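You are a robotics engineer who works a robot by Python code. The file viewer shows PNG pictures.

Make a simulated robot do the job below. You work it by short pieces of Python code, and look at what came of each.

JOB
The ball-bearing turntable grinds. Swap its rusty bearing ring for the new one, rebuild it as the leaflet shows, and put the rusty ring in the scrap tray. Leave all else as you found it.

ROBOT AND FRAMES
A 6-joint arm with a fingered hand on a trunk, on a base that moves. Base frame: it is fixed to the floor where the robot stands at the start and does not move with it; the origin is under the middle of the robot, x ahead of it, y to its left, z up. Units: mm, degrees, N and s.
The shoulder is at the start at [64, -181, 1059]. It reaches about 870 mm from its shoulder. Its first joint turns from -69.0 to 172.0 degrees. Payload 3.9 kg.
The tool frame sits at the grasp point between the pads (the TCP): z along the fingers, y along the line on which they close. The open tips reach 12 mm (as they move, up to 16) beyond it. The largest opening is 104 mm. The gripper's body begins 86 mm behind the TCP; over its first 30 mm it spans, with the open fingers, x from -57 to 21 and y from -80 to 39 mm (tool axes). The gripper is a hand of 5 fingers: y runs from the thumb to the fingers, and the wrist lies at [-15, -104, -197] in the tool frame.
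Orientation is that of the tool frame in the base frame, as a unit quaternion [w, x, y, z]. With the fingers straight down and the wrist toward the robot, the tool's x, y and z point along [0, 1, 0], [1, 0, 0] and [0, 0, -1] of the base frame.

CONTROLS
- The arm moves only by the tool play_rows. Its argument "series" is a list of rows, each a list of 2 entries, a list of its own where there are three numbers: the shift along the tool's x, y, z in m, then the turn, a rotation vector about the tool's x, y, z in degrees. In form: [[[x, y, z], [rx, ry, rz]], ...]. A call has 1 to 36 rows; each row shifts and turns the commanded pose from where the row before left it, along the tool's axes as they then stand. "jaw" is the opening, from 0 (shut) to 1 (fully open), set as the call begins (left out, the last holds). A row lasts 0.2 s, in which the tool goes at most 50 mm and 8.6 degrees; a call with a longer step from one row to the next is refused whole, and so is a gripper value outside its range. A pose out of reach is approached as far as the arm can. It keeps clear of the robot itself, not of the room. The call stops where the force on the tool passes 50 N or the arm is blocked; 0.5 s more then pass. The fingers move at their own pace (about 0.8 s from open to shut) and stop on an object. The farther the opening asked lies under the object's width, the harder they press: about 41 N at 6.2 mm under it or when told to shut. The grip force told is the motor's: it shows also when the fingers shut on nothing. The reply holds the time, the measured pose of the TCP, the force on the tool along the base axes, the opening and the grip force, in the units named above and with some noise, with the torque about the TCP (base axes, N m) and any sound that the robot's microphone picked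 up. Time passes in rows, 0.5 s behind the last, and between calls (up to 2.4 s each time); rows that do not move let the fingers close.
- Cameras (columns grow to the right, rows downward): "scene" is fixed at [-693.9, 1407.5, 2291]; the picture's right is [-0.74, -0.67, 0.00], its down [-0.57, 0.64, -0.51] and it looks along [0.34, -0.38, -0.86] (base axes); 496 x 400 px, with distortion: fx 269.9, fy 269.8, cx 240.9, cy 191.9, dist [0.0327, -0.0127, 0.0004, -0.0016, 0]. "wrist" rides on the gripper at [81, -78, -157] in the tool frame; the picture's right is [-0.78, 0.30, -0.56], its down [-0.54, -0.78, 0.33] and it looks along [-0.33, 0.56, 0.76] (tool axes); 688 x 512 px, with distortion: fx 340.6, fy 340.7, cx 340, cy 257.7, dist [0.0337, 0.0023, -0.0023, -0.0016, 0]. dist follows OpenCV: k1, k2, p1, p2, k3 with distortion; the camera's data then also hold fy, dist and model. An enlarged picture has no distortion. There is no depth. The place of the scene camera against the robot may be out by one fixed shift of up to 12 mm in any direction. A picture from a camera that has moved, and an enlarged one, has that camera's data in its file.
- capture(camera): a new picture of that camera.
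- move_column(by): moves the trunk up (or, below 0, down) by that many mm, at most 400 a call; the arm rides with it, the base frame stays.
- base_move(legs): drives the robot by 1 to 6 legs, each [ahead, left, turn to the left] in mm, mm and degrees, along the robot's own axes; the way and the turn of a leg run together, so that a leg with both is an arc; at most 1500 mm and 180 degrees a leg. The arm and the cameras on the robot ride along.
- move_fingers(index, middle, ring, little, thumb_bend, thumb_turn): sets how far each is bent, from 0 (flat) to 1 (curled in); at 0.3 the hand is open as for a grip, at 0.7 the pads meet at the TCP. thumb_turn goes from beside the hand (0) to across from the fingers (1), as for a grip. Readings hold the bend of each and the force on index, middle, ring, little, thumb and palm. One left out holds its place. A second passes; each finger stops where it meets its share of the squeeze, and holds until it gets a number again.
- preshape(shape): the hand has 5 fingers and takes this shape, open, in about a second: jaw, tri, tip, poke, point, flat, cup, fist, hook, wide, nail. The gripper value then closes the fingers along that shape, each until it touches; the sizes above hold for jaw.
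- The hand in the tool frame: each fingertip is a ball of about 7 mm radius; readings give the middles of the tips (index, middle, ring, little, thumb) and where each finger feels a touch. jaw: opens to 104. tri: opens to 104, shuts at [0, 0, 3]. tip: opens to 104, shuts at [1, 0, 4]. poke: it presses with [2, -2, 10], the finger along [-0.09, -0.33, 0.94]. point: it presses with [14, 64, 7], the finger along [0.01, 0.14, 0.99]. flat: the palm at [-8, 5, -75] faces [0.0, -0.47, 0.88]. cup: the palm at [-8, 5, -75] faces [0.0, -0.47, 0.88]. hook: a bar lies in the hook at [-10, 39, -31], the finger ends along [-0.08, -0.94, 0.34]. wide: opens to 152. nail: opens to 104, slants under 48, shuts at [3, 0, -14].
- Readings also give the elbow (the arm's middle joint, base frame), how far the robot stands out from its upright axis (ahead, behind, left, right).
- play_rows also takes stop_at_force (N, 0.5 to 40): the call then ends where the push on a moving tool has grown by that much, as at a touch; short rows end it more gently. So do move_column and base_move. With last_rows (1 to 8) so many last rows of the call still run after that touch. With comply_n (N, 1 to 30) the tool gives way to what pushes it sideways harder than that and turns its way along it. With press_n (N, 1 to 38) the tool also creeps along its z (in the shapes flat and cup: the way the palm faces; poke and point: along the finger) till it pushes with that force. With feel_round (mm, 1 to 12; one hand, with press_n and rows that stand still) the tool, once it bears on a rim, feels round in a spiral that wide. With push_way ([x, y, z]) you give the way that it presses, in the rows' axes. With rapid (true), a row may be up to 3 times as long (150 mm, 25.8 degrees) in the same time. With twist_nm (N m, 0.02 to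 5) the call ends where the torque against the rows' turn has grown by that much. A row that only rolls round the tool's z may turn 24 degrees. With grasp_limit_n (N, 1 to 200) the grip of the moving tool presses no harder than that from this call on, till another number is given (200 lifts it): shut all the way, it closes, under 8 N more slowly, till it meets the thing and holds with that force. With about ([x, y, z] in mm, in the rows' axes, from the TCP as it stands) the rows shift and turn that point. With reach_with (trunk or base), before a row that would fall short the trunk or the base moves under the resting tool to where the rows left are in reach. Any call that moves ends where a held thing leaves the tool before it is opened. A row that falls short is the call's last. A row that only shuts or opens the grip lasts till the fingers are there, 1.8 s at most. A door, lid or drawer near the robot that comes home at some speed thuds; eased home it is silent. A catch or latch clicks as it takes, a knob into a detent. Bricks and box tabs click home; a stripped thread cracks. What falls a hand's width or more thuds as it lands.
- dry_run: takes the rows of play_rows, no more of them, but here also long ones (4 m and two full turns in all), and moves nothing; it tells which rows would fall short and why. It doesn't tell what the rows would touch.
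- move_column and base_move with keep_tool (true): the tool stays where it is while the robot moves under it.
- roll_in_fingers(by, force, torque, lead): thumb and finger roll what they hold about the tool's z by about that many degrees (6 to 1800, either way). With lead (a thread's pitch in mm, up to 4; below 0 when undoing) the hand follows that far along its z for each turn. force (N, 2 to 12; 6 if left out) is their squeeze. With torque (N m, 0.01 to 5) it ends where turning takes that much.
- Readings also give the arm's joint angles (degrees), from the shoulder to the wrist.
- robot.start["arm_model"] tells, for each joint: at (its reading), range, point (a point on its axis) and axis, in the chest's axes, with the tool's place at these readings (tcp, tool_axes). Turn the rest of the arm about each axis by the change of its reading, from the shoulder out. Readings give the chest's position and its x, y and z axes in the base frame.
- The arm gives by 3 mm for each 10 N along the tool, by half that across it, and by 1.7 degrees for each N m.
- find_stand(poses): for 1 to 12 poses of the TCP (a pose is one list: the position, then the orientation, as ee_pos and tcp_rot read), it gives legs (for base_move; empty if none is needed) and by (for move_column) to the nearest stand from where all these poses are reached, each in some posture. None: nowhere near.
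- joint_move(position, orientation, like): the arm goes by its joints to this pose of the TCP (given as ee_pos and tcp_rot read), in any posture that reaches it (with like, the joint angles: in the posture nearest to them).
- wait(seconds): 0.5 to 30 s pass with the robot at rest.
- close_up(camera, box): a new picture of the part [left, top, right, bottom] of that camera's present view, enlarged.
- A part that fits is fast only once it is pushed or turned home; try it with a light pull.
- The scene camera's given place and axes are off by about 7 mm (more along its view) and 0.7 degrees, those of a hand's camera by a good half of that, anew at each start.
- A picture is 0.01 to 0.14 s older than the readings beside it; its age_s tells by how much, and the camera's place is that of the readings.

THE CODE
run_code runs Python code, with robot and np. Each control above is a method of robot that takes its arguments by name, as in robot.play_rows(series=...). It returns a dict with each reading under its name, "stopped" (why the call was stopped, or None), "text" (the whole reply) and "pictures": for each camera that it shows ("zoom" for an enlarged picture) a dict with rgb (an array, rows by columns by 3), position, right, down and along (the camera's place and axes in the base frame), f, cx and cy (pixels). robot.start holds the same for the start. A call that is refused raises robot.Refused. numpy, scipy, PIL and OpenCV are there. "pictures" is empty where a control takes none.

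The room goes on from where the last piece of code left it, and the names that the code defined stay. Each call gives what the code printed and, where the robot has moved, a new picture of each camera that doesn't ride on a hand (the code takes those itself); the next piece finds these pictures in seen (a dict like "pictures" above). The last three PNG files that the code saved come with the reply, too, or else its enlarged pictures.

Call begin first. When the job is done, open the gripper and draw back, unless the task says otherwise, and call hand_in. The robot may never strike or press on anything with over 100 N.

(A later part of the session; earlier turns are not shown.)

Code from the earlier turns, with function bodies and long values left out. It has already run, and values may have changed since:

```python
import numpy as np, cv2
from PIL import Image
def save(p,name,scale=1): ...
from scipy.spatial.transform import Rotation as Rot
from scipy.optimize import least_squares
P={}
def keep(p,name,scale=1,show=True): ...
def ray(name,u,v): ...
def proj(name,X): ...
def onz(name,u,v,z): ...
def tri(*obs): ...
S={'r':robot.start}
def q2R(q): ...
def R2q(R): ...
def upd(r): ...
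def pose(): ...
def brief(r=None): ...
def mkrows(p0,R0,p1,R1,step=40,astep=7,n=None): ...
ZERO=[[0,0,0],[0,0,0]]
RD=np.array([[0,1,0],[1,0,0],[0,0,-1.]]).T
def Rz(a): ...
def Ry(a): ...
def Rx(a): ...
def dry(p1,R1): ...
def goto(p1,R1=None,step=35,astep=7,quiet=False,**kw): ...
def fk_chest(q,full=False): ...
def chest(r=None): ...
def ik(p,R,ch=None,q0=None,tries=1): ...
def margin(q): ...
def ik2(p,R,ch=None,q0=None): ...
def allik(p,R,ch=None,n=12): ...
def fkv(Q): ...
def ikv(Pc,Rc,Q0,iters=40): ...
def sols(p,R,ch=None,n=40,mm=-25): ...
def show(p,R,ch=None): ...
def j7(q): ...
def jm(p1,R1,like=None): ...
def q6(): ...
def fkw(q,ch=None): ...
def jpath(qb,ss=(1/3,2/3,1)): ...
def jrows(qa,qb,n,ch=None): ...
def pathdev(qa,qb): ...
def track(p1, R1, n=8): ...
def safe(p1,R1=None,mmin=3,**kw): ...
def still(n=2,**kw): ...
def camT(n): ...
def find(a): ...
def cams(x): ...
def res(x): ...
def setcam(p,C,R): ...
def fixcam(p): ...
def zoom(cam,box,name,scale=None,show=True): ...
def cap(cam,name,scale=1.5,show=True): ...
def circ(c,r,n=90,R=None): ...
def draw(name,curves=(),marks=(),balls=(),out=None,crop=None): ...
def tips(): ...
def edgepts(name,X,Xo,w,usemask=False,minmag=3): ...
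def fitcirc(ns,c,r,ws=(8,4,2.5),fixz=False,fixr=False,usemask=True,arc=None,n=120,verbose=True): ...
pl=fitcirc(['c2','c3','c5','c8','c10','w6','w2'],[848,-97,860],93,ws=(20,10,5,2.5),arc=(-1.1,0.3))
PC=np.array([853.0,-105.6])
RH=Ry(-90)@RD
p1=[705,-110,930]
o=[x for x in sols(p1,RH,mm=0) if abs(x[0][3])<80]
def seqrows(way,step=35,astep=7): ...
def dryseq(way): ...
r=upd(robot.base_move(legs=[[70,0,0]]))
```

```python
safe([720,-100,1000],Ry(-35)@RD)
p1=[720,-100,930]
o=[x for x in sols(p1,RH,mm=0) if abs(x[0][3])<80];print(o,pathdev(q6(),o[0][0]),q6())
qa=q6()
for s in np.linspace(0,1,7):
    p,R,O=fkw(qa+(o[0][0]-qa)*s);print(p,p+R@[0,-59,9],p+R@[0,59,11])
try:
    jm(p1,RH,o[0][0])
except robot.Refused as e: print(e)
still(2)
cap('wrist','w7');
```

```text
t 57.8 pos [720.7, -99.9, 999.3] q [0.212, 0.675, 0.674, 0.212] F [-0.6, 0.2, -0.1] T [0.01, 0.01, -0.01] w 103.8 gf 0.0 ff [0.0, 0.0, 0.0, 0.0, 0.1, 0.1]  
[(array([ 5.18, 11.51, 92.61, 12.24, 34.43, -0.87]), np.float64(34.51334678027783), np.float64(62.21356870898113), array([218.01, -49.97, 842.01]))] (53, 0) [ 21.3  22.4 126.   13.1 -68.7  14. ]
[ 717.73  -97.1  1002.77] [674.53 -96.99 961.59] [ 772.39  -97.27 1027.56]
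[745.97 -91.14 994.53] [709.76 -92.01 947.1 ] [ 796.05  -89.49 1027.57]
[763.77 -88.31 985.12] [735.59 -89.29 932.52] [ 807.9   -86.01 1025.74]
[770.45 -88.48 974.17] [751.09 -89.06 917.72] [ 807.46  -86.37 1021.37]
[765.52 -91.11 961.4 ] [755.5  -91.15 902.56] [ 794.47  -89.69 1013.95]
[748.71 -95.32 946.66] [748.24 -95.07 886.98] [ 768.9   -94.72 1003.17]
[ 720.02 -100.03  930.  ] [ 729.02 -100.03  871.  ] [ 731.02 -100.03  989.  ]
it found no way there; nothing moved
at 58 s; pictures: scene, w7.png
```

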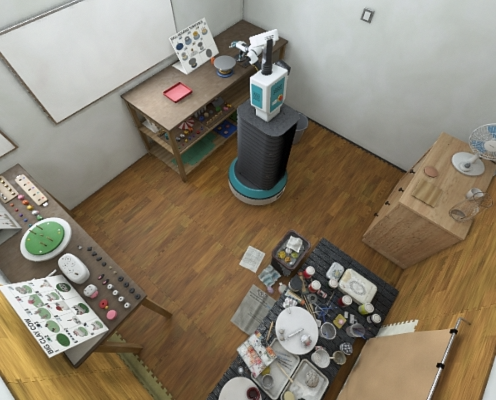

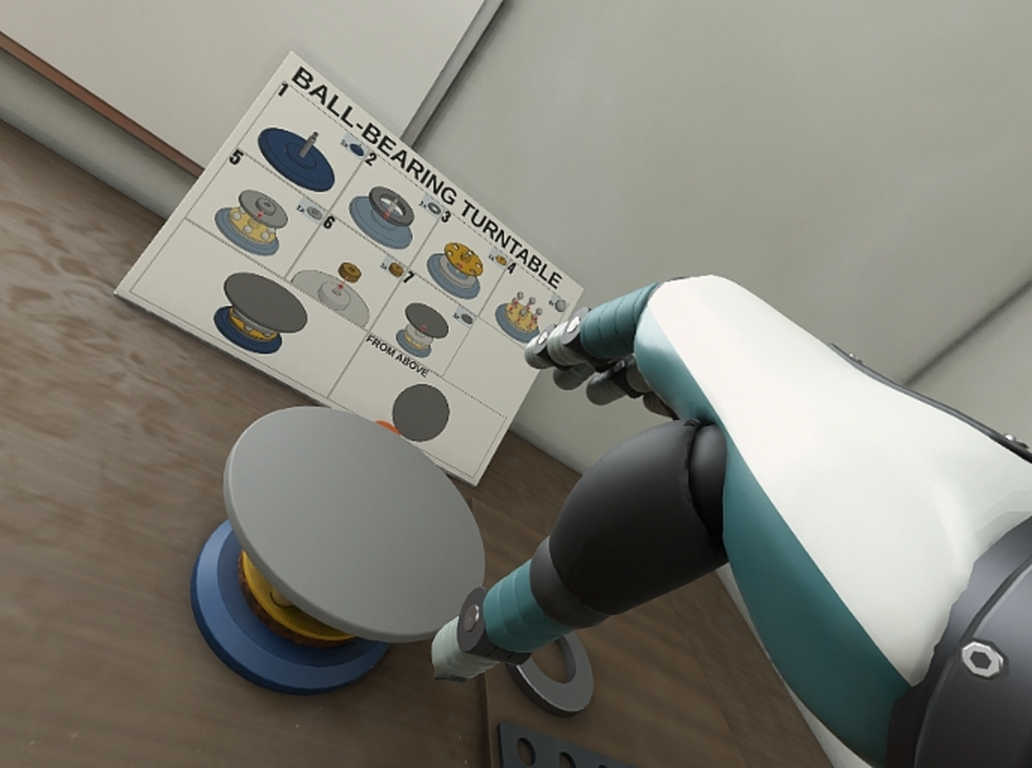

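```python
def jgo(qb,n=None,test=False):
    qa=q6();ch=chest()
    if n is None:
        for n in range(2,37):
            rows=jrows(qa,qb,n,ch)
            if max(np.linalg.norm(r[0]) for r in rows)<0.03 and max(np.linalg.norm(r[1]) for r in rows)<4: break
    rows=jrows(qa,qb,n,ch)
    print('to',fkw(qb)[0],len(rows),robot.dry_run(series=rows)['text'].split('\n')[0])
    if not test:
        r=upd(robot.play_rows(series=rows+[ZERO][:36-len(rows)]));brief();print(q6(),r['elbow'])
jgo([24,0,112,0,-45,0])
jgo([24,0,112,0,-45,0])
jgo([17,0,90,0,25,0],test=True)
```

```text
to [789.35 -30.99 986.9 ] 4 every row is in reach
t 59.6 pos [792.8, -31.0, 984.7] q [0.29, 0.643, 0.646, 0.291] F [0.4, 1.0, 0.1] T [-0.04, 0.02, 0.03] w 103.8 gf 0.0 ff [0.0, 0.0, 0.0, 0.1, 0.0, 0.0]  
[ 24.2   0.2 112.1   0.6 -45.5  -0.4] [326.4, 15.0, 864.3]
to [791.53 -30.08 985.78] 2 every row is in reach
t 60.2 pos [793.4, -32.4, 983.4] q [0.295, 0.645, 0.641, 0.294] F [0.2, 0.3, -0.5] T [-0.01, 0.02, 0.0] w 103.8 gf 0.0 ff [0.0, 0.1, 0.1, 0.1, 0.1, 0.0]  
[ 23.8  -0.1 111.8  -0.2 -44.1   0. ] [325.2, 16.6, 859.7]
to [786.98 -29.1  984.16] 11 every row is in reach
at 60 s; pictures: scene
```

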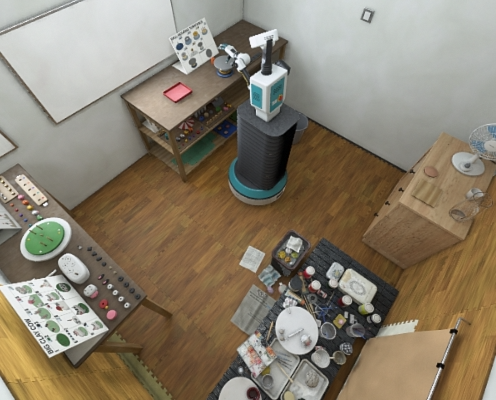

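```python
jgo([17,0,90,0,25,0])
print(np.round(pose()[1],2))
dryseq([([770,-105,950],RH),([715,-105,930],RH),([715,-105,851],RH),([780,-105,851],RH),([780,-105,920],RH)]);
```

```text
to [786.98 -29.1  984.16] 11 every row is in reach
t 62.8 pos [786.2, -33.0, 979.7] q [0.496, 0.504, 0.502, 0.498] F [-0.1, -0.3, 0.2] T [-0.01, -0.03, 0.0] w 103.8 gf 0.1 ff [0.1, 0.0, 0.1, 0.0, 0.0, 0.0]  
[16.7 -0.1 90.5  0.2 24.5 -0.2] [283.6, 16.1, 847.3]
[[ 0.    0.01  1.  ]
 [ 1.   -0.    0.  ]
 [ 0.    1.   -0.01]]
every row is in reach
at 63 s; pictures: scene
```

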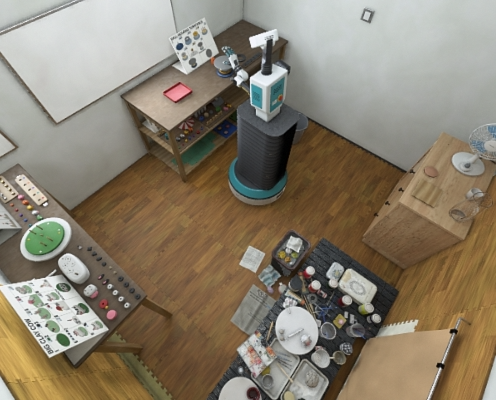

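```python
safe([770,-105,950],RH);safe([715,-105,935],RH);safe([715,-130,905],RH);still(2)
cap('wrist','w8')
def zoomat(X,half,name,scale=1.5,show=True):
    q=cap('wrist','_',1,False);u,v=proj(q,X)[0];f=half/np.linalg.norm(np.array(X)-q['position'])*340/max(0.5,(np.array(X)-q['position'])@q['along']/np.linalg.norm(np.array(X)-q['position']))**1.5
    w,h=f,f*0.744
    u=np.clip(u,w,688-w);v=np.clip(v,h,512-h)
    return zoom('wrist',[max(0,u-w),max(0,v-h),min(688,u+w),min(512,v+h)],name,scale,show)
zoomat([853,-105,810],120,'z8');
```

```text
t 63.9 pos [771.8, -104.2, 951.2] q [0.501, 0.498, 0.498, 0.502] F [-0.1, 0.7, 0.3] T [0.02, 0.0, 0.03] w 103.8 gf 0.1 ff [0.1, 0.0, 0.0, 0.1, 0.0, 0.0]  
t 64.7 pos [714.6, -105.4, 935.2] q [0.5, 0.499, 0.502, 0.499] F [-0.1, 0.1, -1.4] T [0.01, 0.02, -0.02] w 103.8 gf 0.2 ff [0.0, 0.0, 0.1, 0.0, 0.1, 0.1]  
t 65.8 pos [714.7, -130.2, 905.8] q [0.502, 0.501, 0.5, 0.498] F [0.2, 0.7, 0.0] T [0.02, 0.01, 0.0] w 103.8 gf 0.2 ff [0.0, 0.0, 0.0, 0.0, 0.1, 0.0]
at 66 s; pictures: scene, w8.png, z8.png
```

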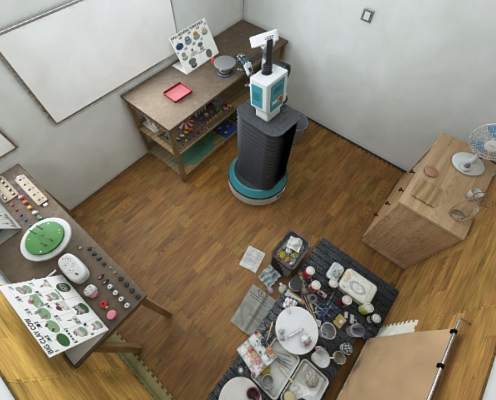

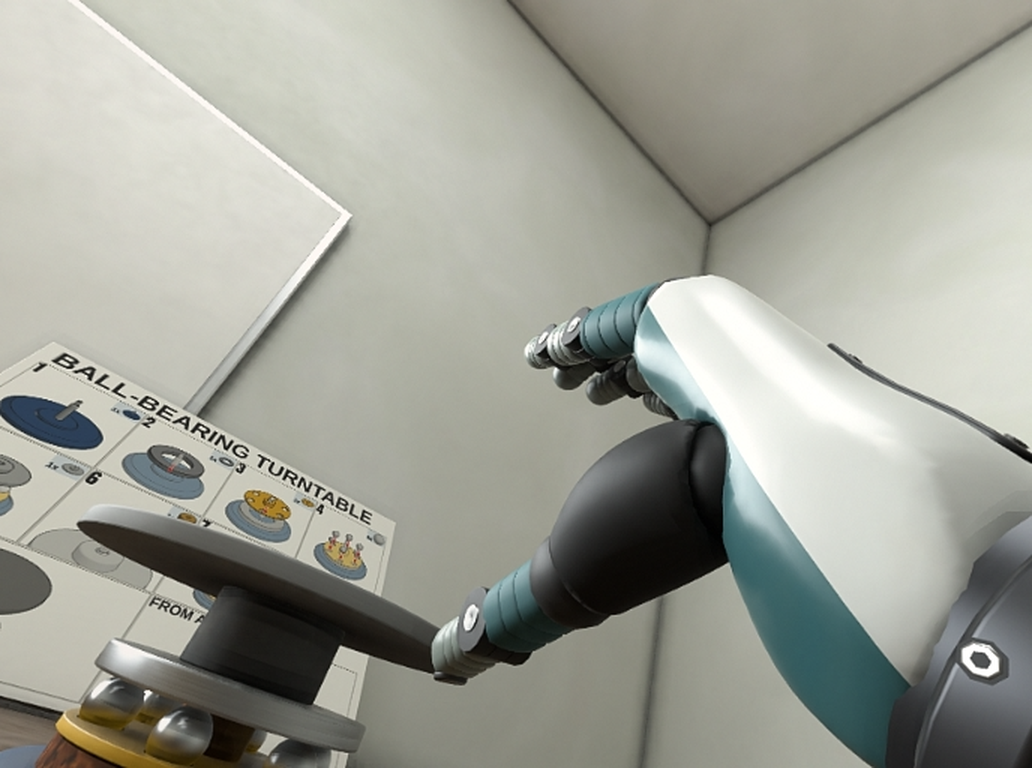

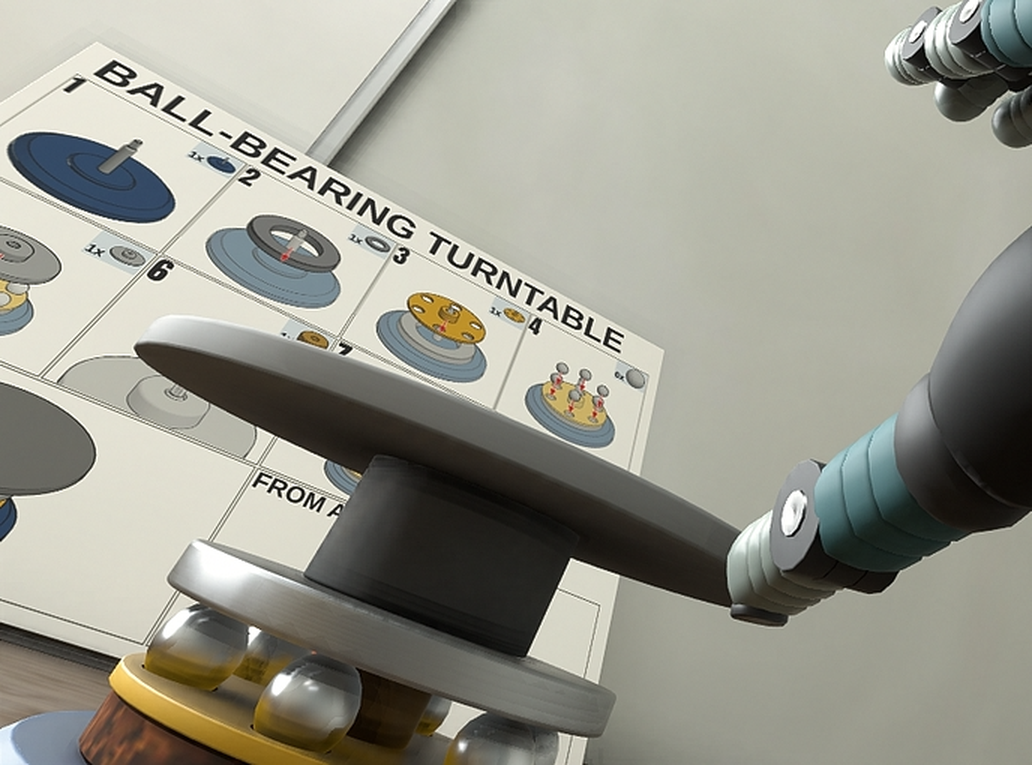

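```python
def ortho(name,c,e1,e2,r1,r2,ppm,out=None,grid=10,lab=(0,0)):
    # picture of the plane c+a*e1+b*e2 (a to the right, b upward)
    a=np.arange(r1[0],r1[1],1/ppm);b=np.arange(r2[1],r2[0],-1/ppm);A,B=np.meshgrid(a,b)
    X=np.array(c,float)+A.reshape(-1,1)*np.array(e1)+B.reshape(-1,1)*np.array(e2)
    p=P[name];c_=(X-p['position'])@np.array([p['right'],p['down'],p['along']]).T;xn=c_[:,:2]/c_[:,2:]
    if 'dist' in p:
        k1,k2,p1,p2,k3=p['dist'];x_,y_=xn.T;rr=x_*x_+y_*y_;g=1+k1*rr+k2*rr*rr
        xn=np.c_[x_*g+2*p1*x_*y_+p2*(rr+2*x_*x_),y_*g+p1*(rr+2*y_*y_)+2*p2*x_*y_]
    uv=(xn*p['f']+[p['cx'],p['cy']]).astype(np.float32)
    im=cv2.remap(p['rgb'],uv[:,0].reshape(A.shape),uv[:,1].reshape(A.shape),cv2.INTER_CUBIC)
    if grid:
        ov=im.copy()
        for g in range(int(np.ceil((r1[0]+lab[0])/grid))*grid,int(r1[1]+lab[0]),grid):
            u=int(round((g-lab[0]-r1[0])*ppm));cv2.line(ov,(u,0),(u,im.shape[0]),(0,255,0),1);cv2.putText(im,str(g),(u+1,10),0,0.35,(255,0,0),1);cv2.putText(ov,str(g),(u+1,10),0,0.35,(255,0,0),1)
        for g in range(int(np.ceil((r2[0]+lab[1])/grid))*grid,int(r2[1]+lab[1]),grid):
            v=int(round((r2[1]-g+lab[1])*ppm));cv2.line(ov,(0,v),(im.shape[1],v),(0,255,0),1);cv2.putText(im,str(g),(0,v-2),0,0.35,(255,0,0),1);cv2.putText(ov,str(g),(0,v-2),0,0.35,(255,0,0),1)
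        im=cv2.addWeighted(im,0.75,ov,0.25,0)
    if out: Image.fromarray(im).save(out+'.png')
    return im
def side(name,c,r1,r2,ppm,out=None,grid=10):
    d=np.r_[np.array(c[:2])-P[name]['position'][:2],0];d/=np.linalg.norm(d)
    return ortho(name,[c[0],c[1],0],np.cross(d,[0,0,1]),[0,0,1],r1,r2,ppm,out,grid)
print(P['z8']['position'])
side('z8',PC,(-110,110),(755,875),5,'a')
safe([715,-130,870],RH);still(2);zoomat([853,-105,810],120,'z9',show=False);print(P['z9']['position'])
side('z9',PC,(-110,110),(745,875),5,'b');
```

```text
[564.54 -47.03 824.94]
t 67.2 pos [714.0, -128.4, 868.9] q [0.499, 0.498, 0.5, 0.503] F [-0.1, -0.2, -1.2] T [0.02, 0.02, 0.01] w 103.8 gf 0.2 ff [0.0, 0.0, 0.0, 0.1, 0.1, 0.0]  
[563.66 -45.67 788.27]
at 68 s; pictures: scene, a.png, b.png
```

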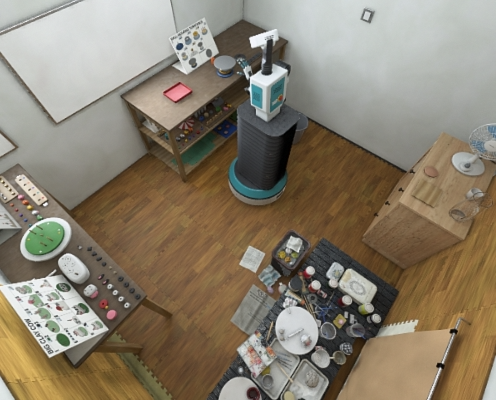

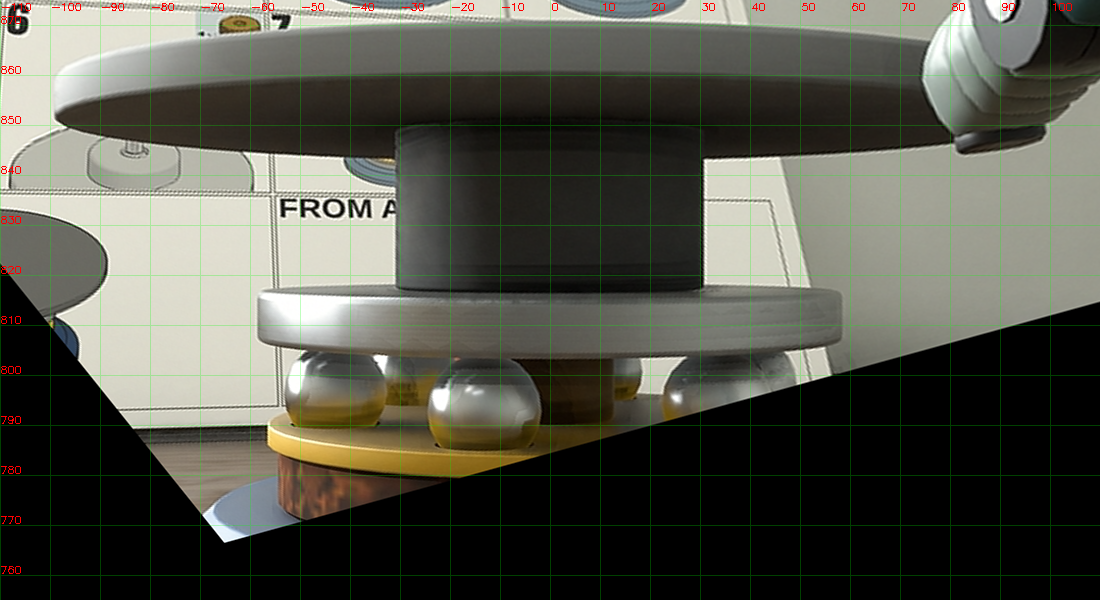

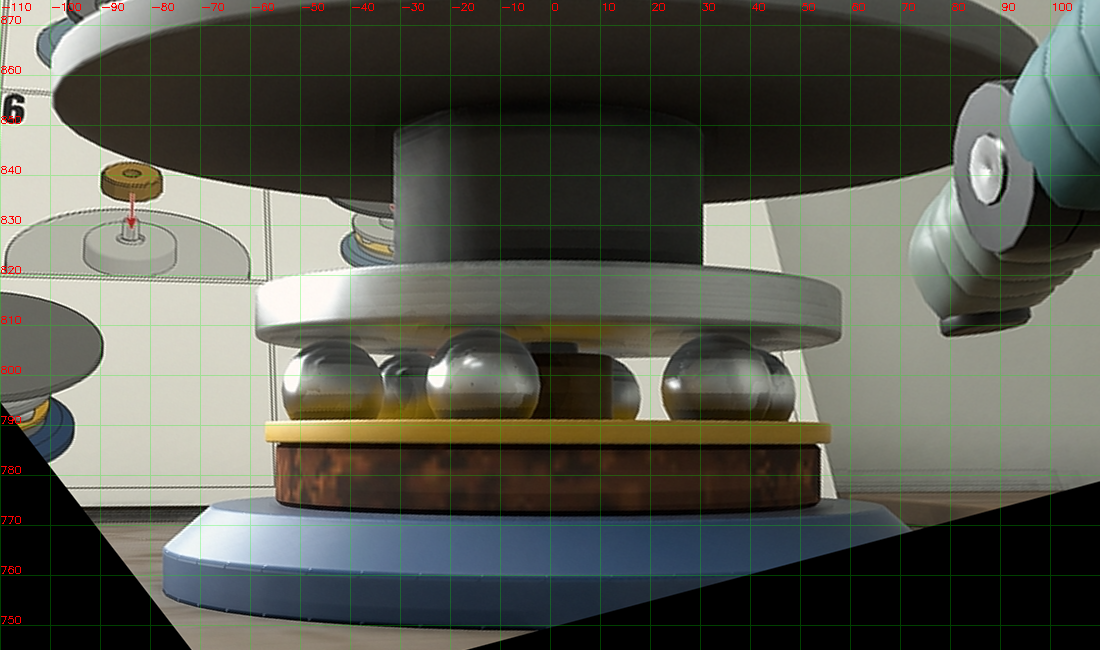

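```python
for n,uv in (('w2',(20,228)),('w2',(300,382)),('w2',(530,505)),('c6',(20,421)),('c6',(280,413))):
    print(n,onz(n,*uv,759))
safe([715,-105,870],RH)
for sh in ('jaw','tri','tip','nail'):
    r=upd(robot.preshape(shape=sh));print(sh,r['fingertips'],r['bend'])
    for j in (0.3,0.1):
        r=still(4,jaw=j);print('  ',j,r['grip_width'],r['fingertips'],r['bend'])
    cap('wrist','h_'+sh,1,False)
Image.fromarray(np.vstack([np.hstack([P['h_jaw']['rgb'],P['h_tri']['rgb']]),np.hstack([P['h_tip']['rgb'],P['h_nail']['rgb']])])).save('a.png')
```

```text
w2 [699.45 184.54 759.  ]
w2 [703.38 -20.21 759.  ]
w2 [ 713.26 -270.11  759.  ]
c6 [ 707.96 -126.12  759.  ]
c6 [ 711.2  -306.05  759.  ]
t 68.3 pos [715.6, -104.4, 872.0] q [0.499, 0.501, 0.498, 0.503] F [0.0, -0.1, -0.6] T [-0.02, 0.02, 0.0] w 103.8 gf 0.0 ff [0.0, 0.1, 0.0, 0.1, 0.1, 0.1]  
jaw [[6.6, 57.7, 2.4], [-11.6, 58.8, 4.0], [-28.0, 58.3, -0.2], [-43.5, 56.5, -19.2], [0.5, -59.0, 2.0]] [0.3, 0.3, 0.3, 0.3, 0.3, 0.97]
   0.3 31.3 [[6.0, 22.3, 4.2], [-10.7, 23.4, 3.9], [-27.1, 22.6, -0.2], [-43.4, 24.7, -12.0], [0.5, -23.0, 2.2]] [0.58, 0.58, 0.58, 0.58, 0.58, 1.0]
   0.1 10.8 [[6.3, 12.2, 3.8], [-11.5, 11.3, 4.2], [-27.0, 12.7, 0.2], [-42.4, 14.8, -12.4], [-0.5, -13.0, 2.8]] [0.67, 0.66, 0.66, 0.65, 0.66, 1.0]
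tri [[9.4, 57.5, 2.9], [-8.8, 58.2, 4.5], [-25.3, -7.6, -52.8], [-35.9, -9.7, -56.3], [0.6, -57.7, 2.1]] [0.31, 0.31, 0.93, 0.93, 0.31, 0.96]
   0.3 28.7 [[9.0, 23.5, 4.0], [-8.9, 21.3, 3.7], [-25.7, -6.4, -55.4], [-37.2, -8.4, -61.7], [0.3, -23.9, 2.7]] [0.58, 0.58, 0.95, 0.96, 0.59, 1.0]
   0.1 10.2 [[9.2, 11.9, 4.1], [-9.1, 13.0, 4.1], [-25.7, -6.4, -55.4], [-35.9, -8.4, -62.1], [0.2, -12.8, 3.2]] [0.66, 0.66, 0.95, 0.96, 0.66, 1.0]
tip [[0.6, 57.6, 2.4], [-9.0, -4.3, -45.2], [-25.7, -6.4, -55.4], [-35.9, -8.4, -62.1], [-0.1, -57.9, 1.9]] [0.31, 0.92, 0.95, 0.96, 0.35, 0.98]
   0.3 30.6 [[-0.4, 22.2, 4.2], [-9.3, -4.1, -47.6], [-25.7, -6.4, -55.4], [-36.9, -7.8, -60.9], [-0.3, -22.8, 2.6]] [0.58, 0.93, 0.95, 0.96, 0.58, 1.0]
   0.1 10.1 [[1.0, 11.5, 3.6], [-9.3, -4.1, -47.6], [-25.7, -6.4, -55.4], [-35.7, -7.9, -61.0], [0.1, -12.6, 3.0]] [0.65, 0.93, 0.95, 0.96, 0.66, 1.0]
nail [[-0.1, 57.3, 3.1], [-9.3, -4.1, -47.6], [-25.7, -6.4, -55.4], [-35.7, -7.9, -61.0], [0.0, -58.1, 2.1]] [0.31, 0.93, 0.95, 0.96, 0.33, 0.97]
   0.3 31.3 [[2.0, 22.8, -14.2], [-9.3, -4.1, -47.6], [-25.7, -6.4, -55.4], [-35.9, -8.1, -61.6], [0.5, -23.5, -14.6]] [0.7, 0.93, 0.95, 0.96, 0.5, 1.0]
   0.1 10.2 [[4.3, 12.8, -14.0], [-9.3, -4.1, -47.6], [-25.7, -6.4, -55.4], [-35.9, -8.1, -61.6], [2.9, -12.3, -15.0]] [0.74, 0.93, 0.95, 0.96, 0.5, 1.0]
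at 88 s; pictures: scene, a.png
```

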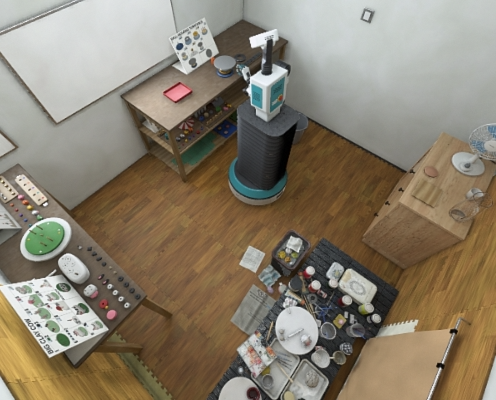

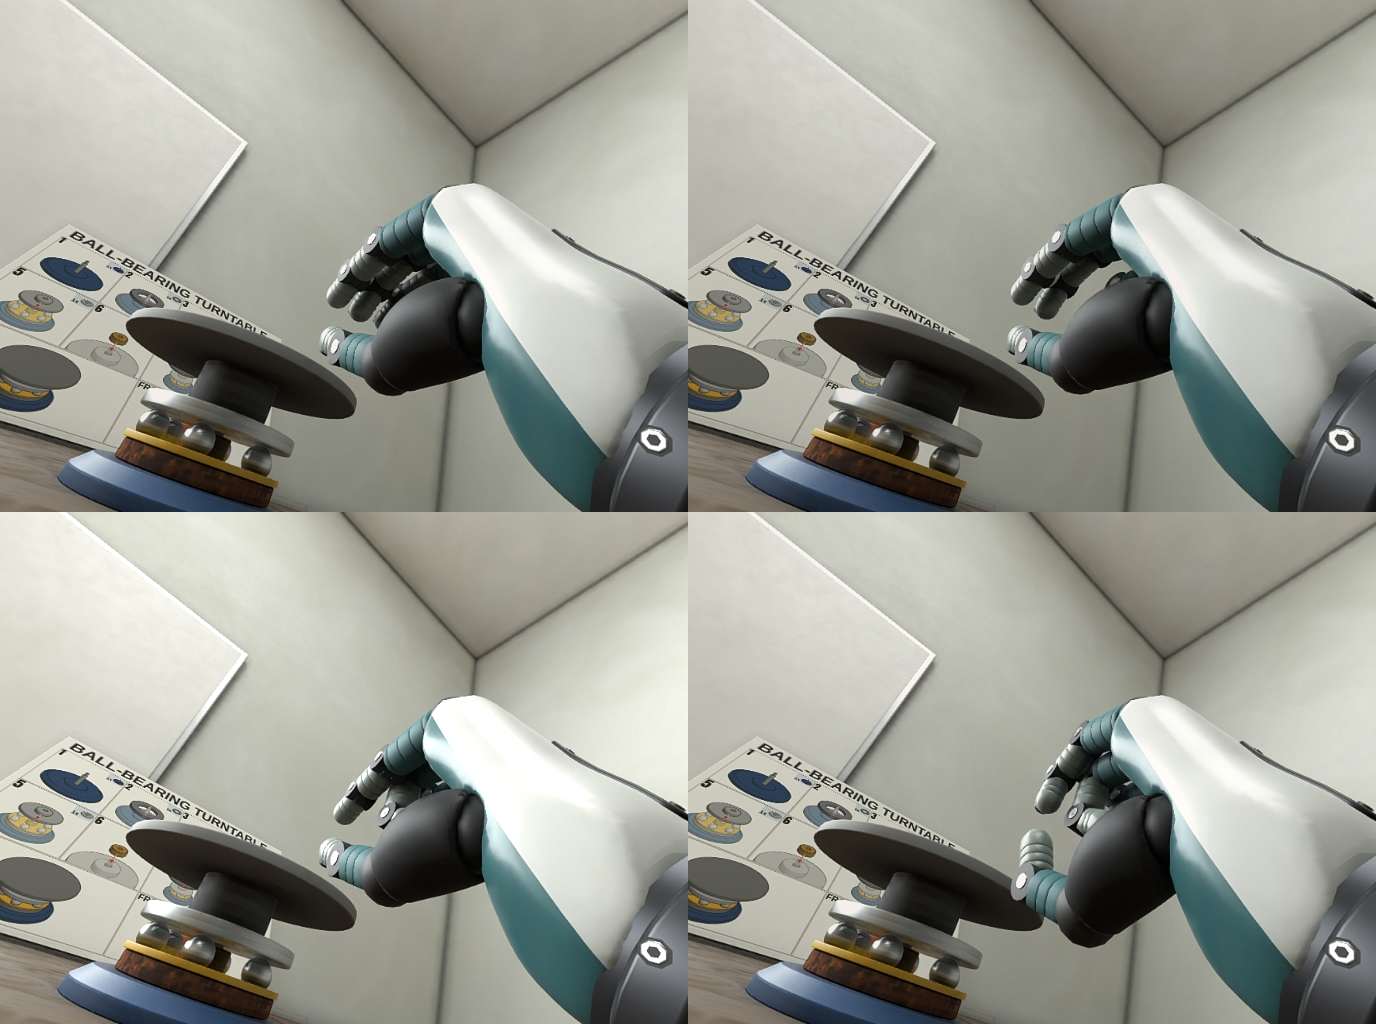

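```python
r=upd(robot.preshape(shape='tri'));still(5,jaw=0.3)
RP=Ry(-95)@RD
dryseq([([730,-105.6,852],RP),([788,-105.6,852],RP),([788,-105.6,910],RP)])
safe([735,-105.6,852],RP);still(2)
F0=upd(robot.wait(seconds=0.6));brief()
zoomat([800,-105,845],90,'a',show=False);draw('a',[circ([*PC,856],94.2),circ([*PC,848.5],94.2)],balls=[(x,7) for x in tips()[[0,1,4]]]);print(tips())
```

```text
every row is in reach
t 91.8 pos [735.1, -106.0, 850.5] q [0.52, 0.479, 0.479, 0.52] F [0.7, 0.8, 0.1] T [-0.02, 0.02, -0.02] w 30.8 gf 0.0 ff [0.0, 0.0, 0.0, 0.0, 0.0, 0.0]  
t 92.9 pos [734.8, -105.9, 850.7] q [0.519, 0.481, 0.48, 0.519] F [-0.1, 0.2, -0.4] T [-0.03, -0.03, 0.0] w 30.8 gf 0.0 ff [0.0, 0.0, 0.1, 0.1, 0.0, 0.1]  
[[ 736.51  -97.83  874.11]
 [ 736.33 -114.83  873.68]
 [ 680.03 -131.54  840.03]
 [ 673.97 -141.73  837.85]
 [ 738.69 -106.48  827.63]]
at 93 s; pictures: scene, a.png
```

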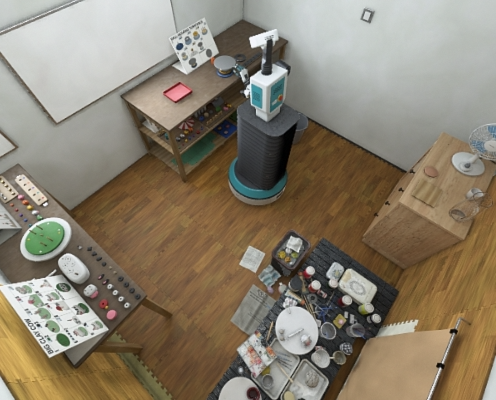

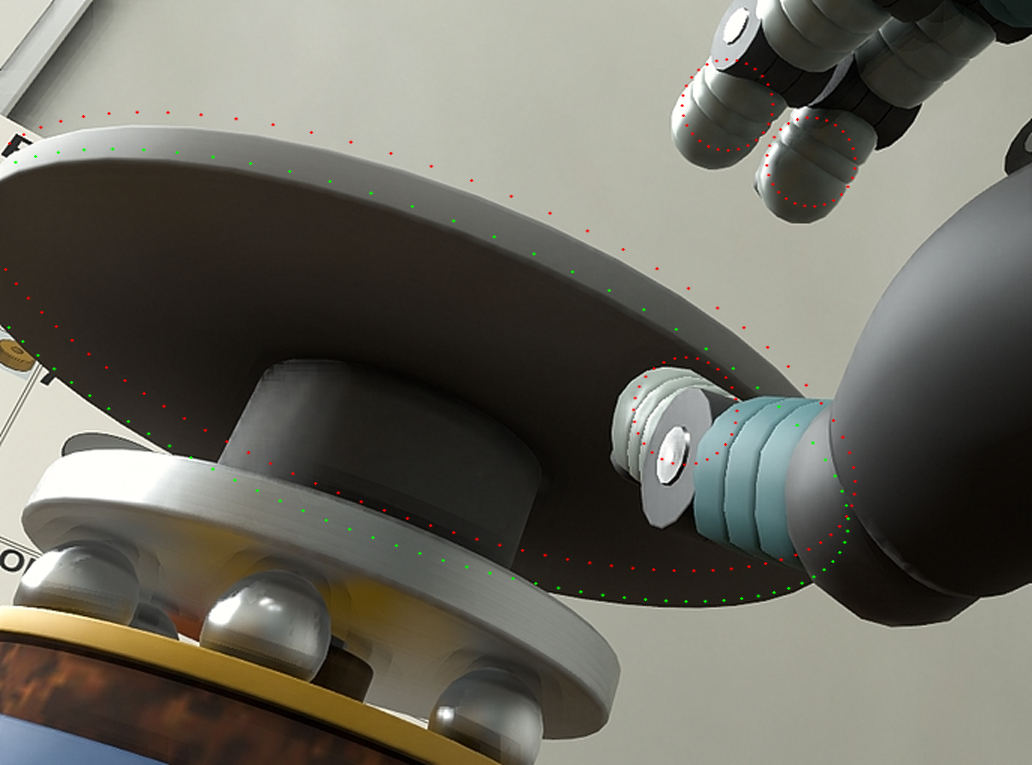

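```python
safe([786,-105.6,851.5],RP,step=8,stop_at_force=4)
r=still(2);brief();print(tips())
zoomat([810,-105,845],90,'a')
r=still(8,jaw=0.0,grasp_limit_n=10);brief();print(r['fingertips']);print(r['text'])
zoomat([810,-105,845],90,'b');
```

```text
t 95.3 pos [786.4, -106.5, 850.3] q [0.521, 0.478, 0.477, 0.523] F [1.1, 0.2, 0.1] T [0.02, 0.02, 0.05] w 30.8 gf 0.1 ff [0.0, 0.1, 0.0, 0.0, 0.1, 0.0]  
t 95.8 pos [786.2, -106.4, 850.4] q [0.521, 0.478, 0.476, 0.523] F [-0.1, 0.3, -1.1] T [0.03, -0.01, 0.0] w 30.8 gf 0.1 ff [0.0, 0.0, 0.0, 0.0, 0.0, 0.0]  
[[ 787.6   -98.39  873.85]
 [ 787.44 -115.39  873.37]
 [ 731.6  -132.06  838.94]
 [ 725.58 -142.26  836.65]
 [ 790.39 -106.91  827.38]]
t 99.0 pos [786.1, -107.1, 852.7] q [0.521, 0.477, 0.477, 0.523] F [-0.8, -0.5, 2.8] T [0.0, -0.03, -0.02] w 2.5 gf 9.8 ff [6.4, 4.9, 0.0, 0.1, 8.5, 0.0]  
[[8.9, 8.0, 5.2], [-9.3, 9.1, 3.7], [-24.8, -5.1, -65.1], [-37.2, -6.2, -71.1], [-0.2, -8.5, 4.1]]
time: 99.0
ee_pos: [786.1, -107.1, 852.7]
tcp_rot: [0.521, 0.477, 0.477, 0.523]
ft_force: [-0.8, -0.5, 2.8]
mean force: [-0.08, 0.02, 1.74]
ft_torque: [0.0, -0.03, -0.02]
grip_width: 2.5
gripper_force: 9.8
shape: tri
bend: [0.67, 0.69, 1.0, 1.0, 0.68, 1.0]
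finger forces: [6.4, 4.9, 0.0, 0.1, 8.5, 0.0]
fingertips: [[8.9, 8.0, 5.2], [-9.3, 9.1, 3.7], [-24.8, -5.1, -65.1], [-37.2, -6.2, -71.1], [-0.2, -8.5, 4.1]]
touch: [[8.4, 3.5, 4.4], [-9.3, 4.3, 4.1], -, -, [0.3, -3.5, 3.1]]
joint angles: [26.3, 7.6, 0.0, 46.5, 3.1, 64.6, 5.8]
elbow: [334.6, -28.1, 870.9]
joints allow a turn about the tool's z of: [140.0, -190.0]
trunk travel left (down, up): [-273.0, 185.0]
robot x, y, heading: [154.3, 194.9, -0.2]
stands out: [646.0, 314.0, 284.0, 367.0]
chest position: [151.2, 194.3, 1168.6]
chest axes: [[0.9958, 0.0, -0.0917], [0.0002, 1.0, 0.0023], [0.0917, -0.0023, 0.9958]]
at 99 s; pictures: scene, a.png, b.png
```

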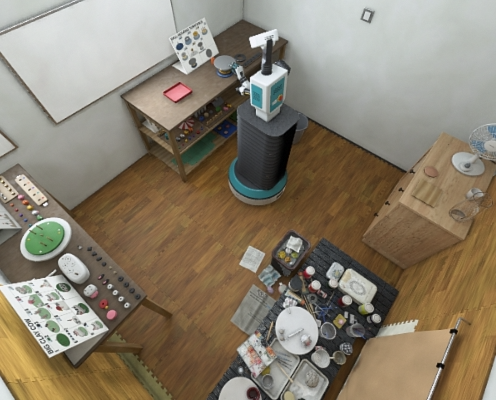

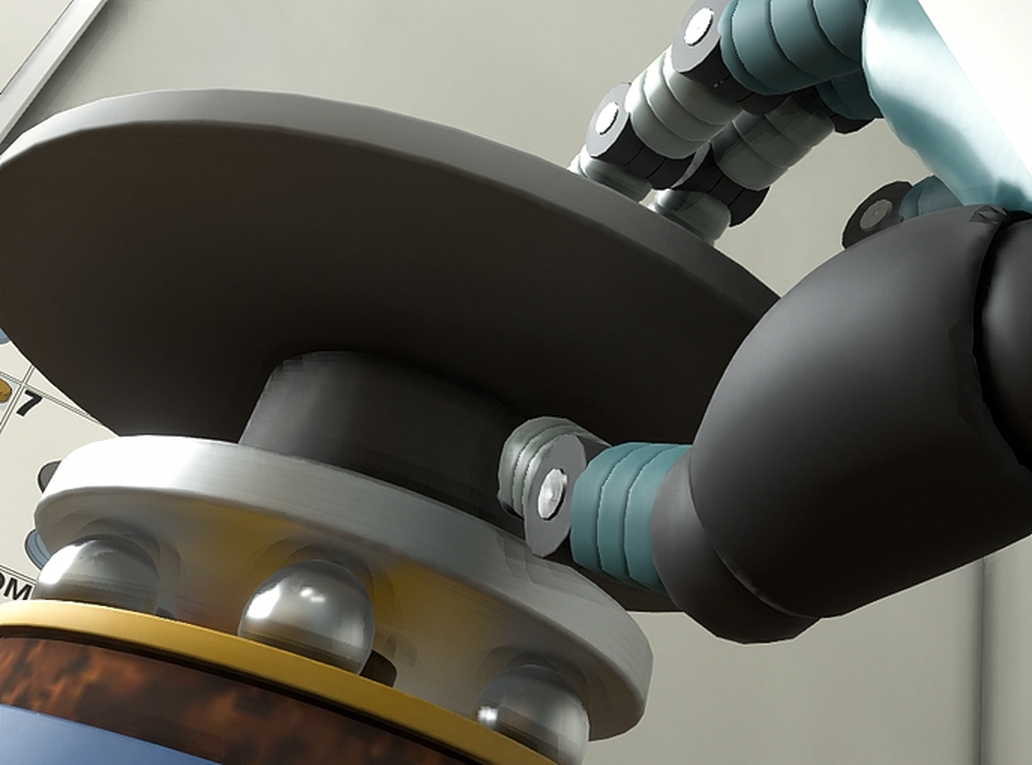

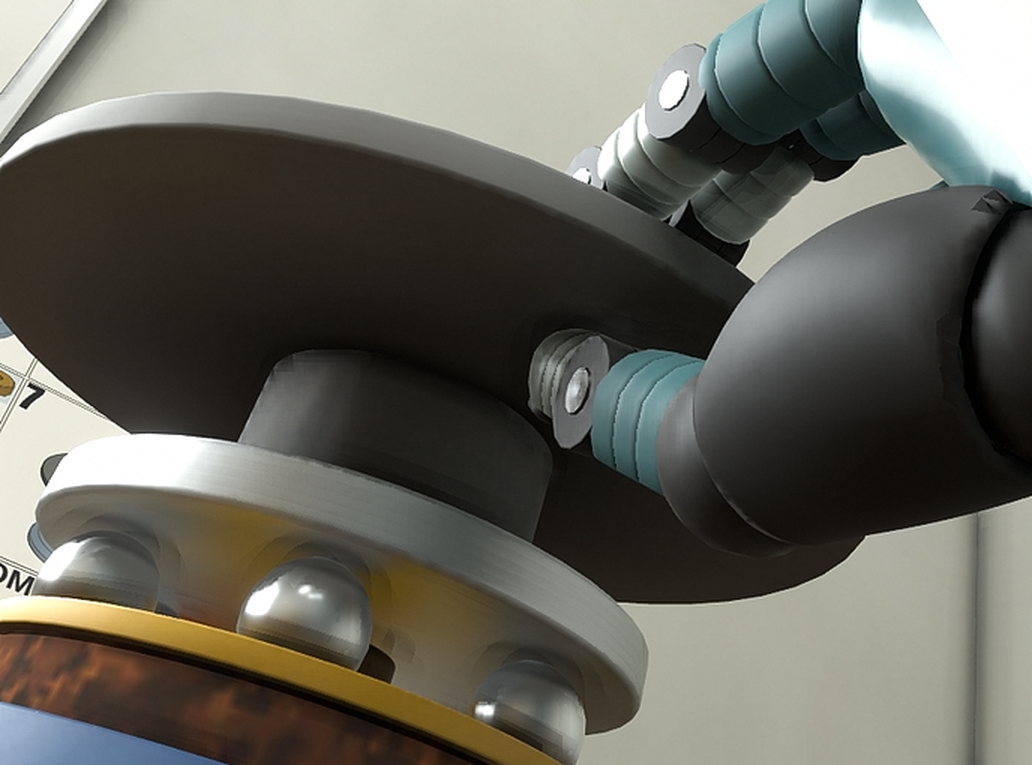

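```python
def rel(d,step=8,tail=0,quiet=False,**kw):
    p0,R0=pose();rows=mkrows(p0,R0,p0+np.array(d,float),R0,step)+[ZERO]*tail
    r=upd(robot.play_rows(series=rows,**kw))
    if not quiet: brief(r)
    return r
def wt(s=0.6,quiet=False):
    r=upd(robot.wait(seconds=s))
    if not quiet: brief(r)
    return r
r=still(5,jaw=0.0,grasp_limit_n=200);brief();print(r['fingertips'],r.get('touch'))
rel([0,0,6],step=2,stop_at_force=8);wt()
zoomat([840,-105,835],100,'a',show=False);side('a',PC,(-110,110),(755,895),4,'a');print(S['r']['fingertips'],S['r'].get('touch'))
```

```text
t 100.5 pos [786.1, -107.0, 852.6] q [0.522, 0.477, 0.476, 0.524] F [-0.3, -0.3, 2.8] T [0.0, -0.06, 0.04] w 0.3 gf 41.1 ff [20.9, 18.9, 0.0, 0.1, 37.1, 0.1]  
[[8.9, 8.0, 5.2], [-9.6, 8.1, 3.7], [-24.4, -4.2, -65.1], [-37.2, -6.2, -71.1], [0.1, -7.7, 2.0]] [[8.9, 3.8, 4.1], [-9.3, 4.2, 2.7], None, None, [0.2, -3.7, 1.9]]
t 101.4 pos [788.3, -106.2, 856.4] q [0.522, 0.476, 0.477, 0.522] F [0.6, 0.8, -1.8] T [0.01, 0.02, -0.03] w 0.3 gf 41.4 ff [20.0, 18.2, 0.1, 0.1, 39.9, 0.1]  
t 102.0 pos [786.8, -107.8, 858.4] q [0.522, 0.476, 0.477, 0.522] F [0.0, -0.2, -1.6] T [0.04, 0.08, -0.04] w 0.3 gf 41.5 ff [20.0, 18.1, 0.0, 0.1, 39.8, 0.0]  
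[[9.4, 6.1, 5.1], [-9.6, 8.1, 3.7], [-24.4, -4.2, -65.1], [-37.2, -6.2, -71.1], [0.1, -7.7, 2.0]] [[10.0, 4.3, 4.3], [-9.5, 4.3, 2.5], None, None, [-0.1, -4.5, 3.5]]
at 102 s; pictures: scene, a.png
```

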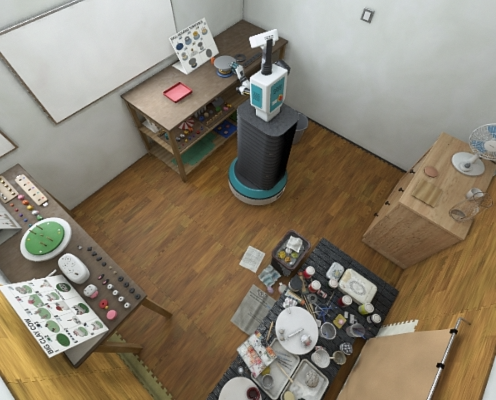

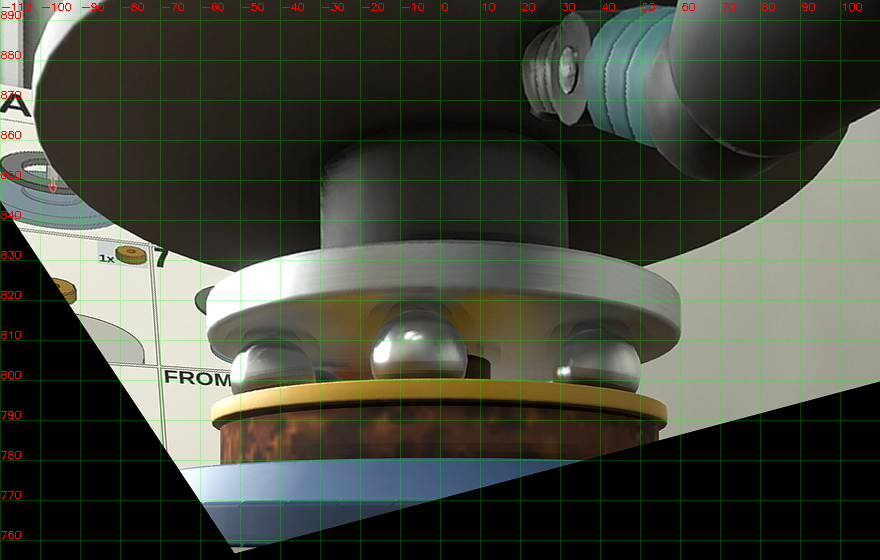

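```python
rel([0,0,14],step=3,stop_at_force=6);wt()
if abs(S['r']['ft_force'][2])<3.5:
    rel([0,0,34],step=4,stop_at_force=6);wt()
zoomat([850,-105,860],110,'pz1',show=False);side('pz1',PC,(-110,110),(775,925),4,'a');print(S['r']['fingertips'],S['r'].get('touch'))
cap('wrist','b');
```

```text
t 103.4 pos [789.3, -105.9, 869.8] q [0.521, 0.477, 0.479, 0.521] F [3.8, -0.3, -3.8] T [0.02, 0.11, 0.03] w 0.3 gf 41.2 ff [19.6, 17.7, 0.0, 0.1, 40.8, 0.0]  
t 104.0 pos [789.2, -105.9, 869.6] q [0.522, 0.477, 0.479, 0.521] F [3.5, 0.0, -4.6] T [0.02, 0.06, -0.03] w 0.3 gf 40.6 ff [19.5, 17.7, 0.1, 0.0, 40.8, 0.1]  
[[9.4, 6.1, 5.1], [-9.6, 8.1, 3.7], [-24.4, -4.2, -65.1], [-37.2, -6.2, -71.1], [0.1, -7.7, 2.0]] [[9.5, 3.5, 3.9], [-8.7, 4.0, 3.3], None, None, [0.8, -3.7, 3.1]]
at 104 s; pictures: scene, a.png, b.png
```

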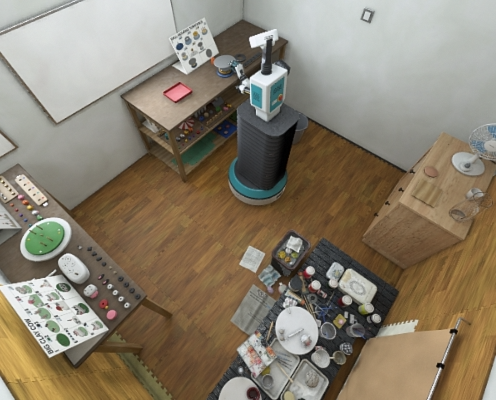

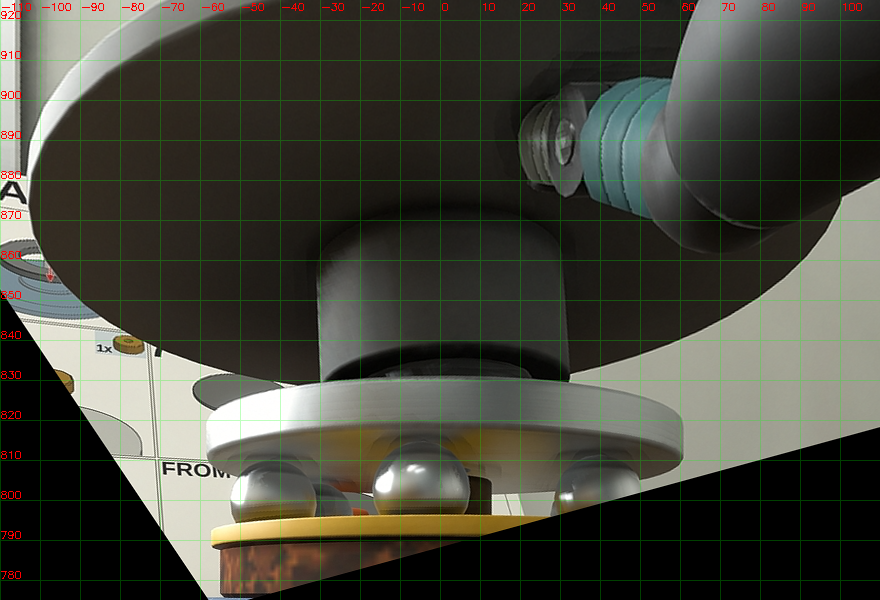

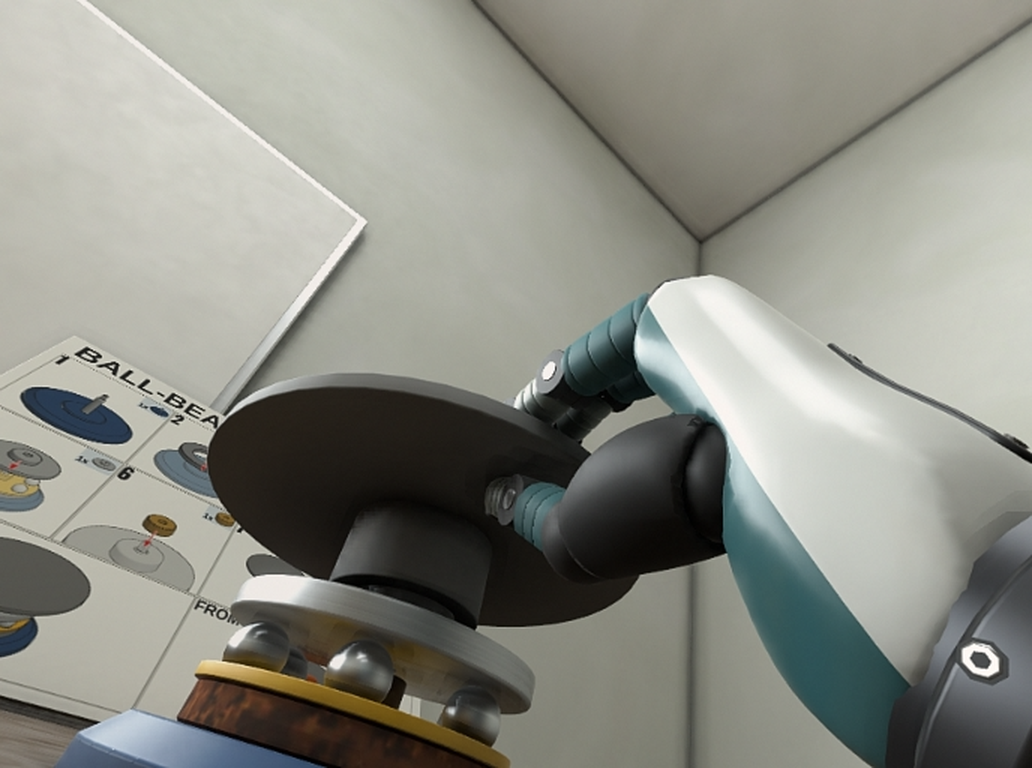

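```python
def fitbody(ns,c,parts,tilt=(0,0),ws=(8,4,2.5),free=(0,1,2,3,4),n=120,verbose=True,out=None,prior=None):
    # parts: (radius, height, arc toward the camera lo, hi)
    x=np.r_[c,tilt].astype(float);free=list(free)
    def cur(x,r,h):
        R=Rot.from_rotvec(np.radians([x[3],x[4],0])).as_matrix();return circ(x[:3]+R[:,2]*h,r,n,R)
    x00=x.copy()
    for w in ws:
        D=[]
        for nm in ns:
            for r,h,lo,hi in parts:
                X=cur(x,r,h);E,nr,ok=edgepts(nm,X,X,w,False)
                v=P[nm]['position'][:2]-x[:2];v/=np.linalg.norm(v);cs=(X[:,:2]-X[:,:2].mean(0))@v/r
                D.append((nm,r,h,E,nr,ok&(cs>lo)&(cs<hi)))
        def f(y):
            z=x.copy();z[free]=y
            e=np.concatenate([(((proj(nm,cur(z,r,h))+.5)/P[nm]['scale']-.5-E)*nr).sum(1)[ok] for nm,r,h,E,nr,ok in D])
            return e
        s=least_squares(f,x[free],loss='cauchy',f_scale=max(0.5,w/6));x[free]=s.x
    if verbose: print(x,'n',len(s.fun),'med',round(float(np.median(np.abs(s.fun))),2))
    if out: draw(ns[0],[cur(x,r,h) for r,h,_,_ in parts],out=out)
    return x
PLAT=[(94.2,0,-1.1,0.2),(94.2,7.0,0.55,1.1),(30.5,-31,0.3,1.1)]
fitbody(['pz1'],[853,-105.6,864],PLAT,ws=(25,12,6,3),out='a')
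RACE=[(57.5,0,-1.1,1.1),(57.5,10.3,0.4,1.1)]
fitbody(['pz1'],[853,-105.6,806.8],RACE,ws=(12,6,3),free=(0,1,2),out='b')
fitbody(['z9'],[853,-105.6,806.8],RACE,ws=(12,6,3),free=(0,1,2));
fitbody(['z9'],[853,-105.6,848],PLAT[:2],ws=(12,6,3));
```

```text
[850.62 -98.55 855.07  -0.26   4.34] n 83 med 0.76
[ 857.01 -108.08  808.04    0.      0.  ] n 111 med 0.48
[ 860.24 -106.65  806.77    0.      0.  ] n 124 med 0.42
[ 853.78 -105.19  848.13    0.21    0.25] n 84 med 0.2
at 104 s; pictures: a.png, b.png
```

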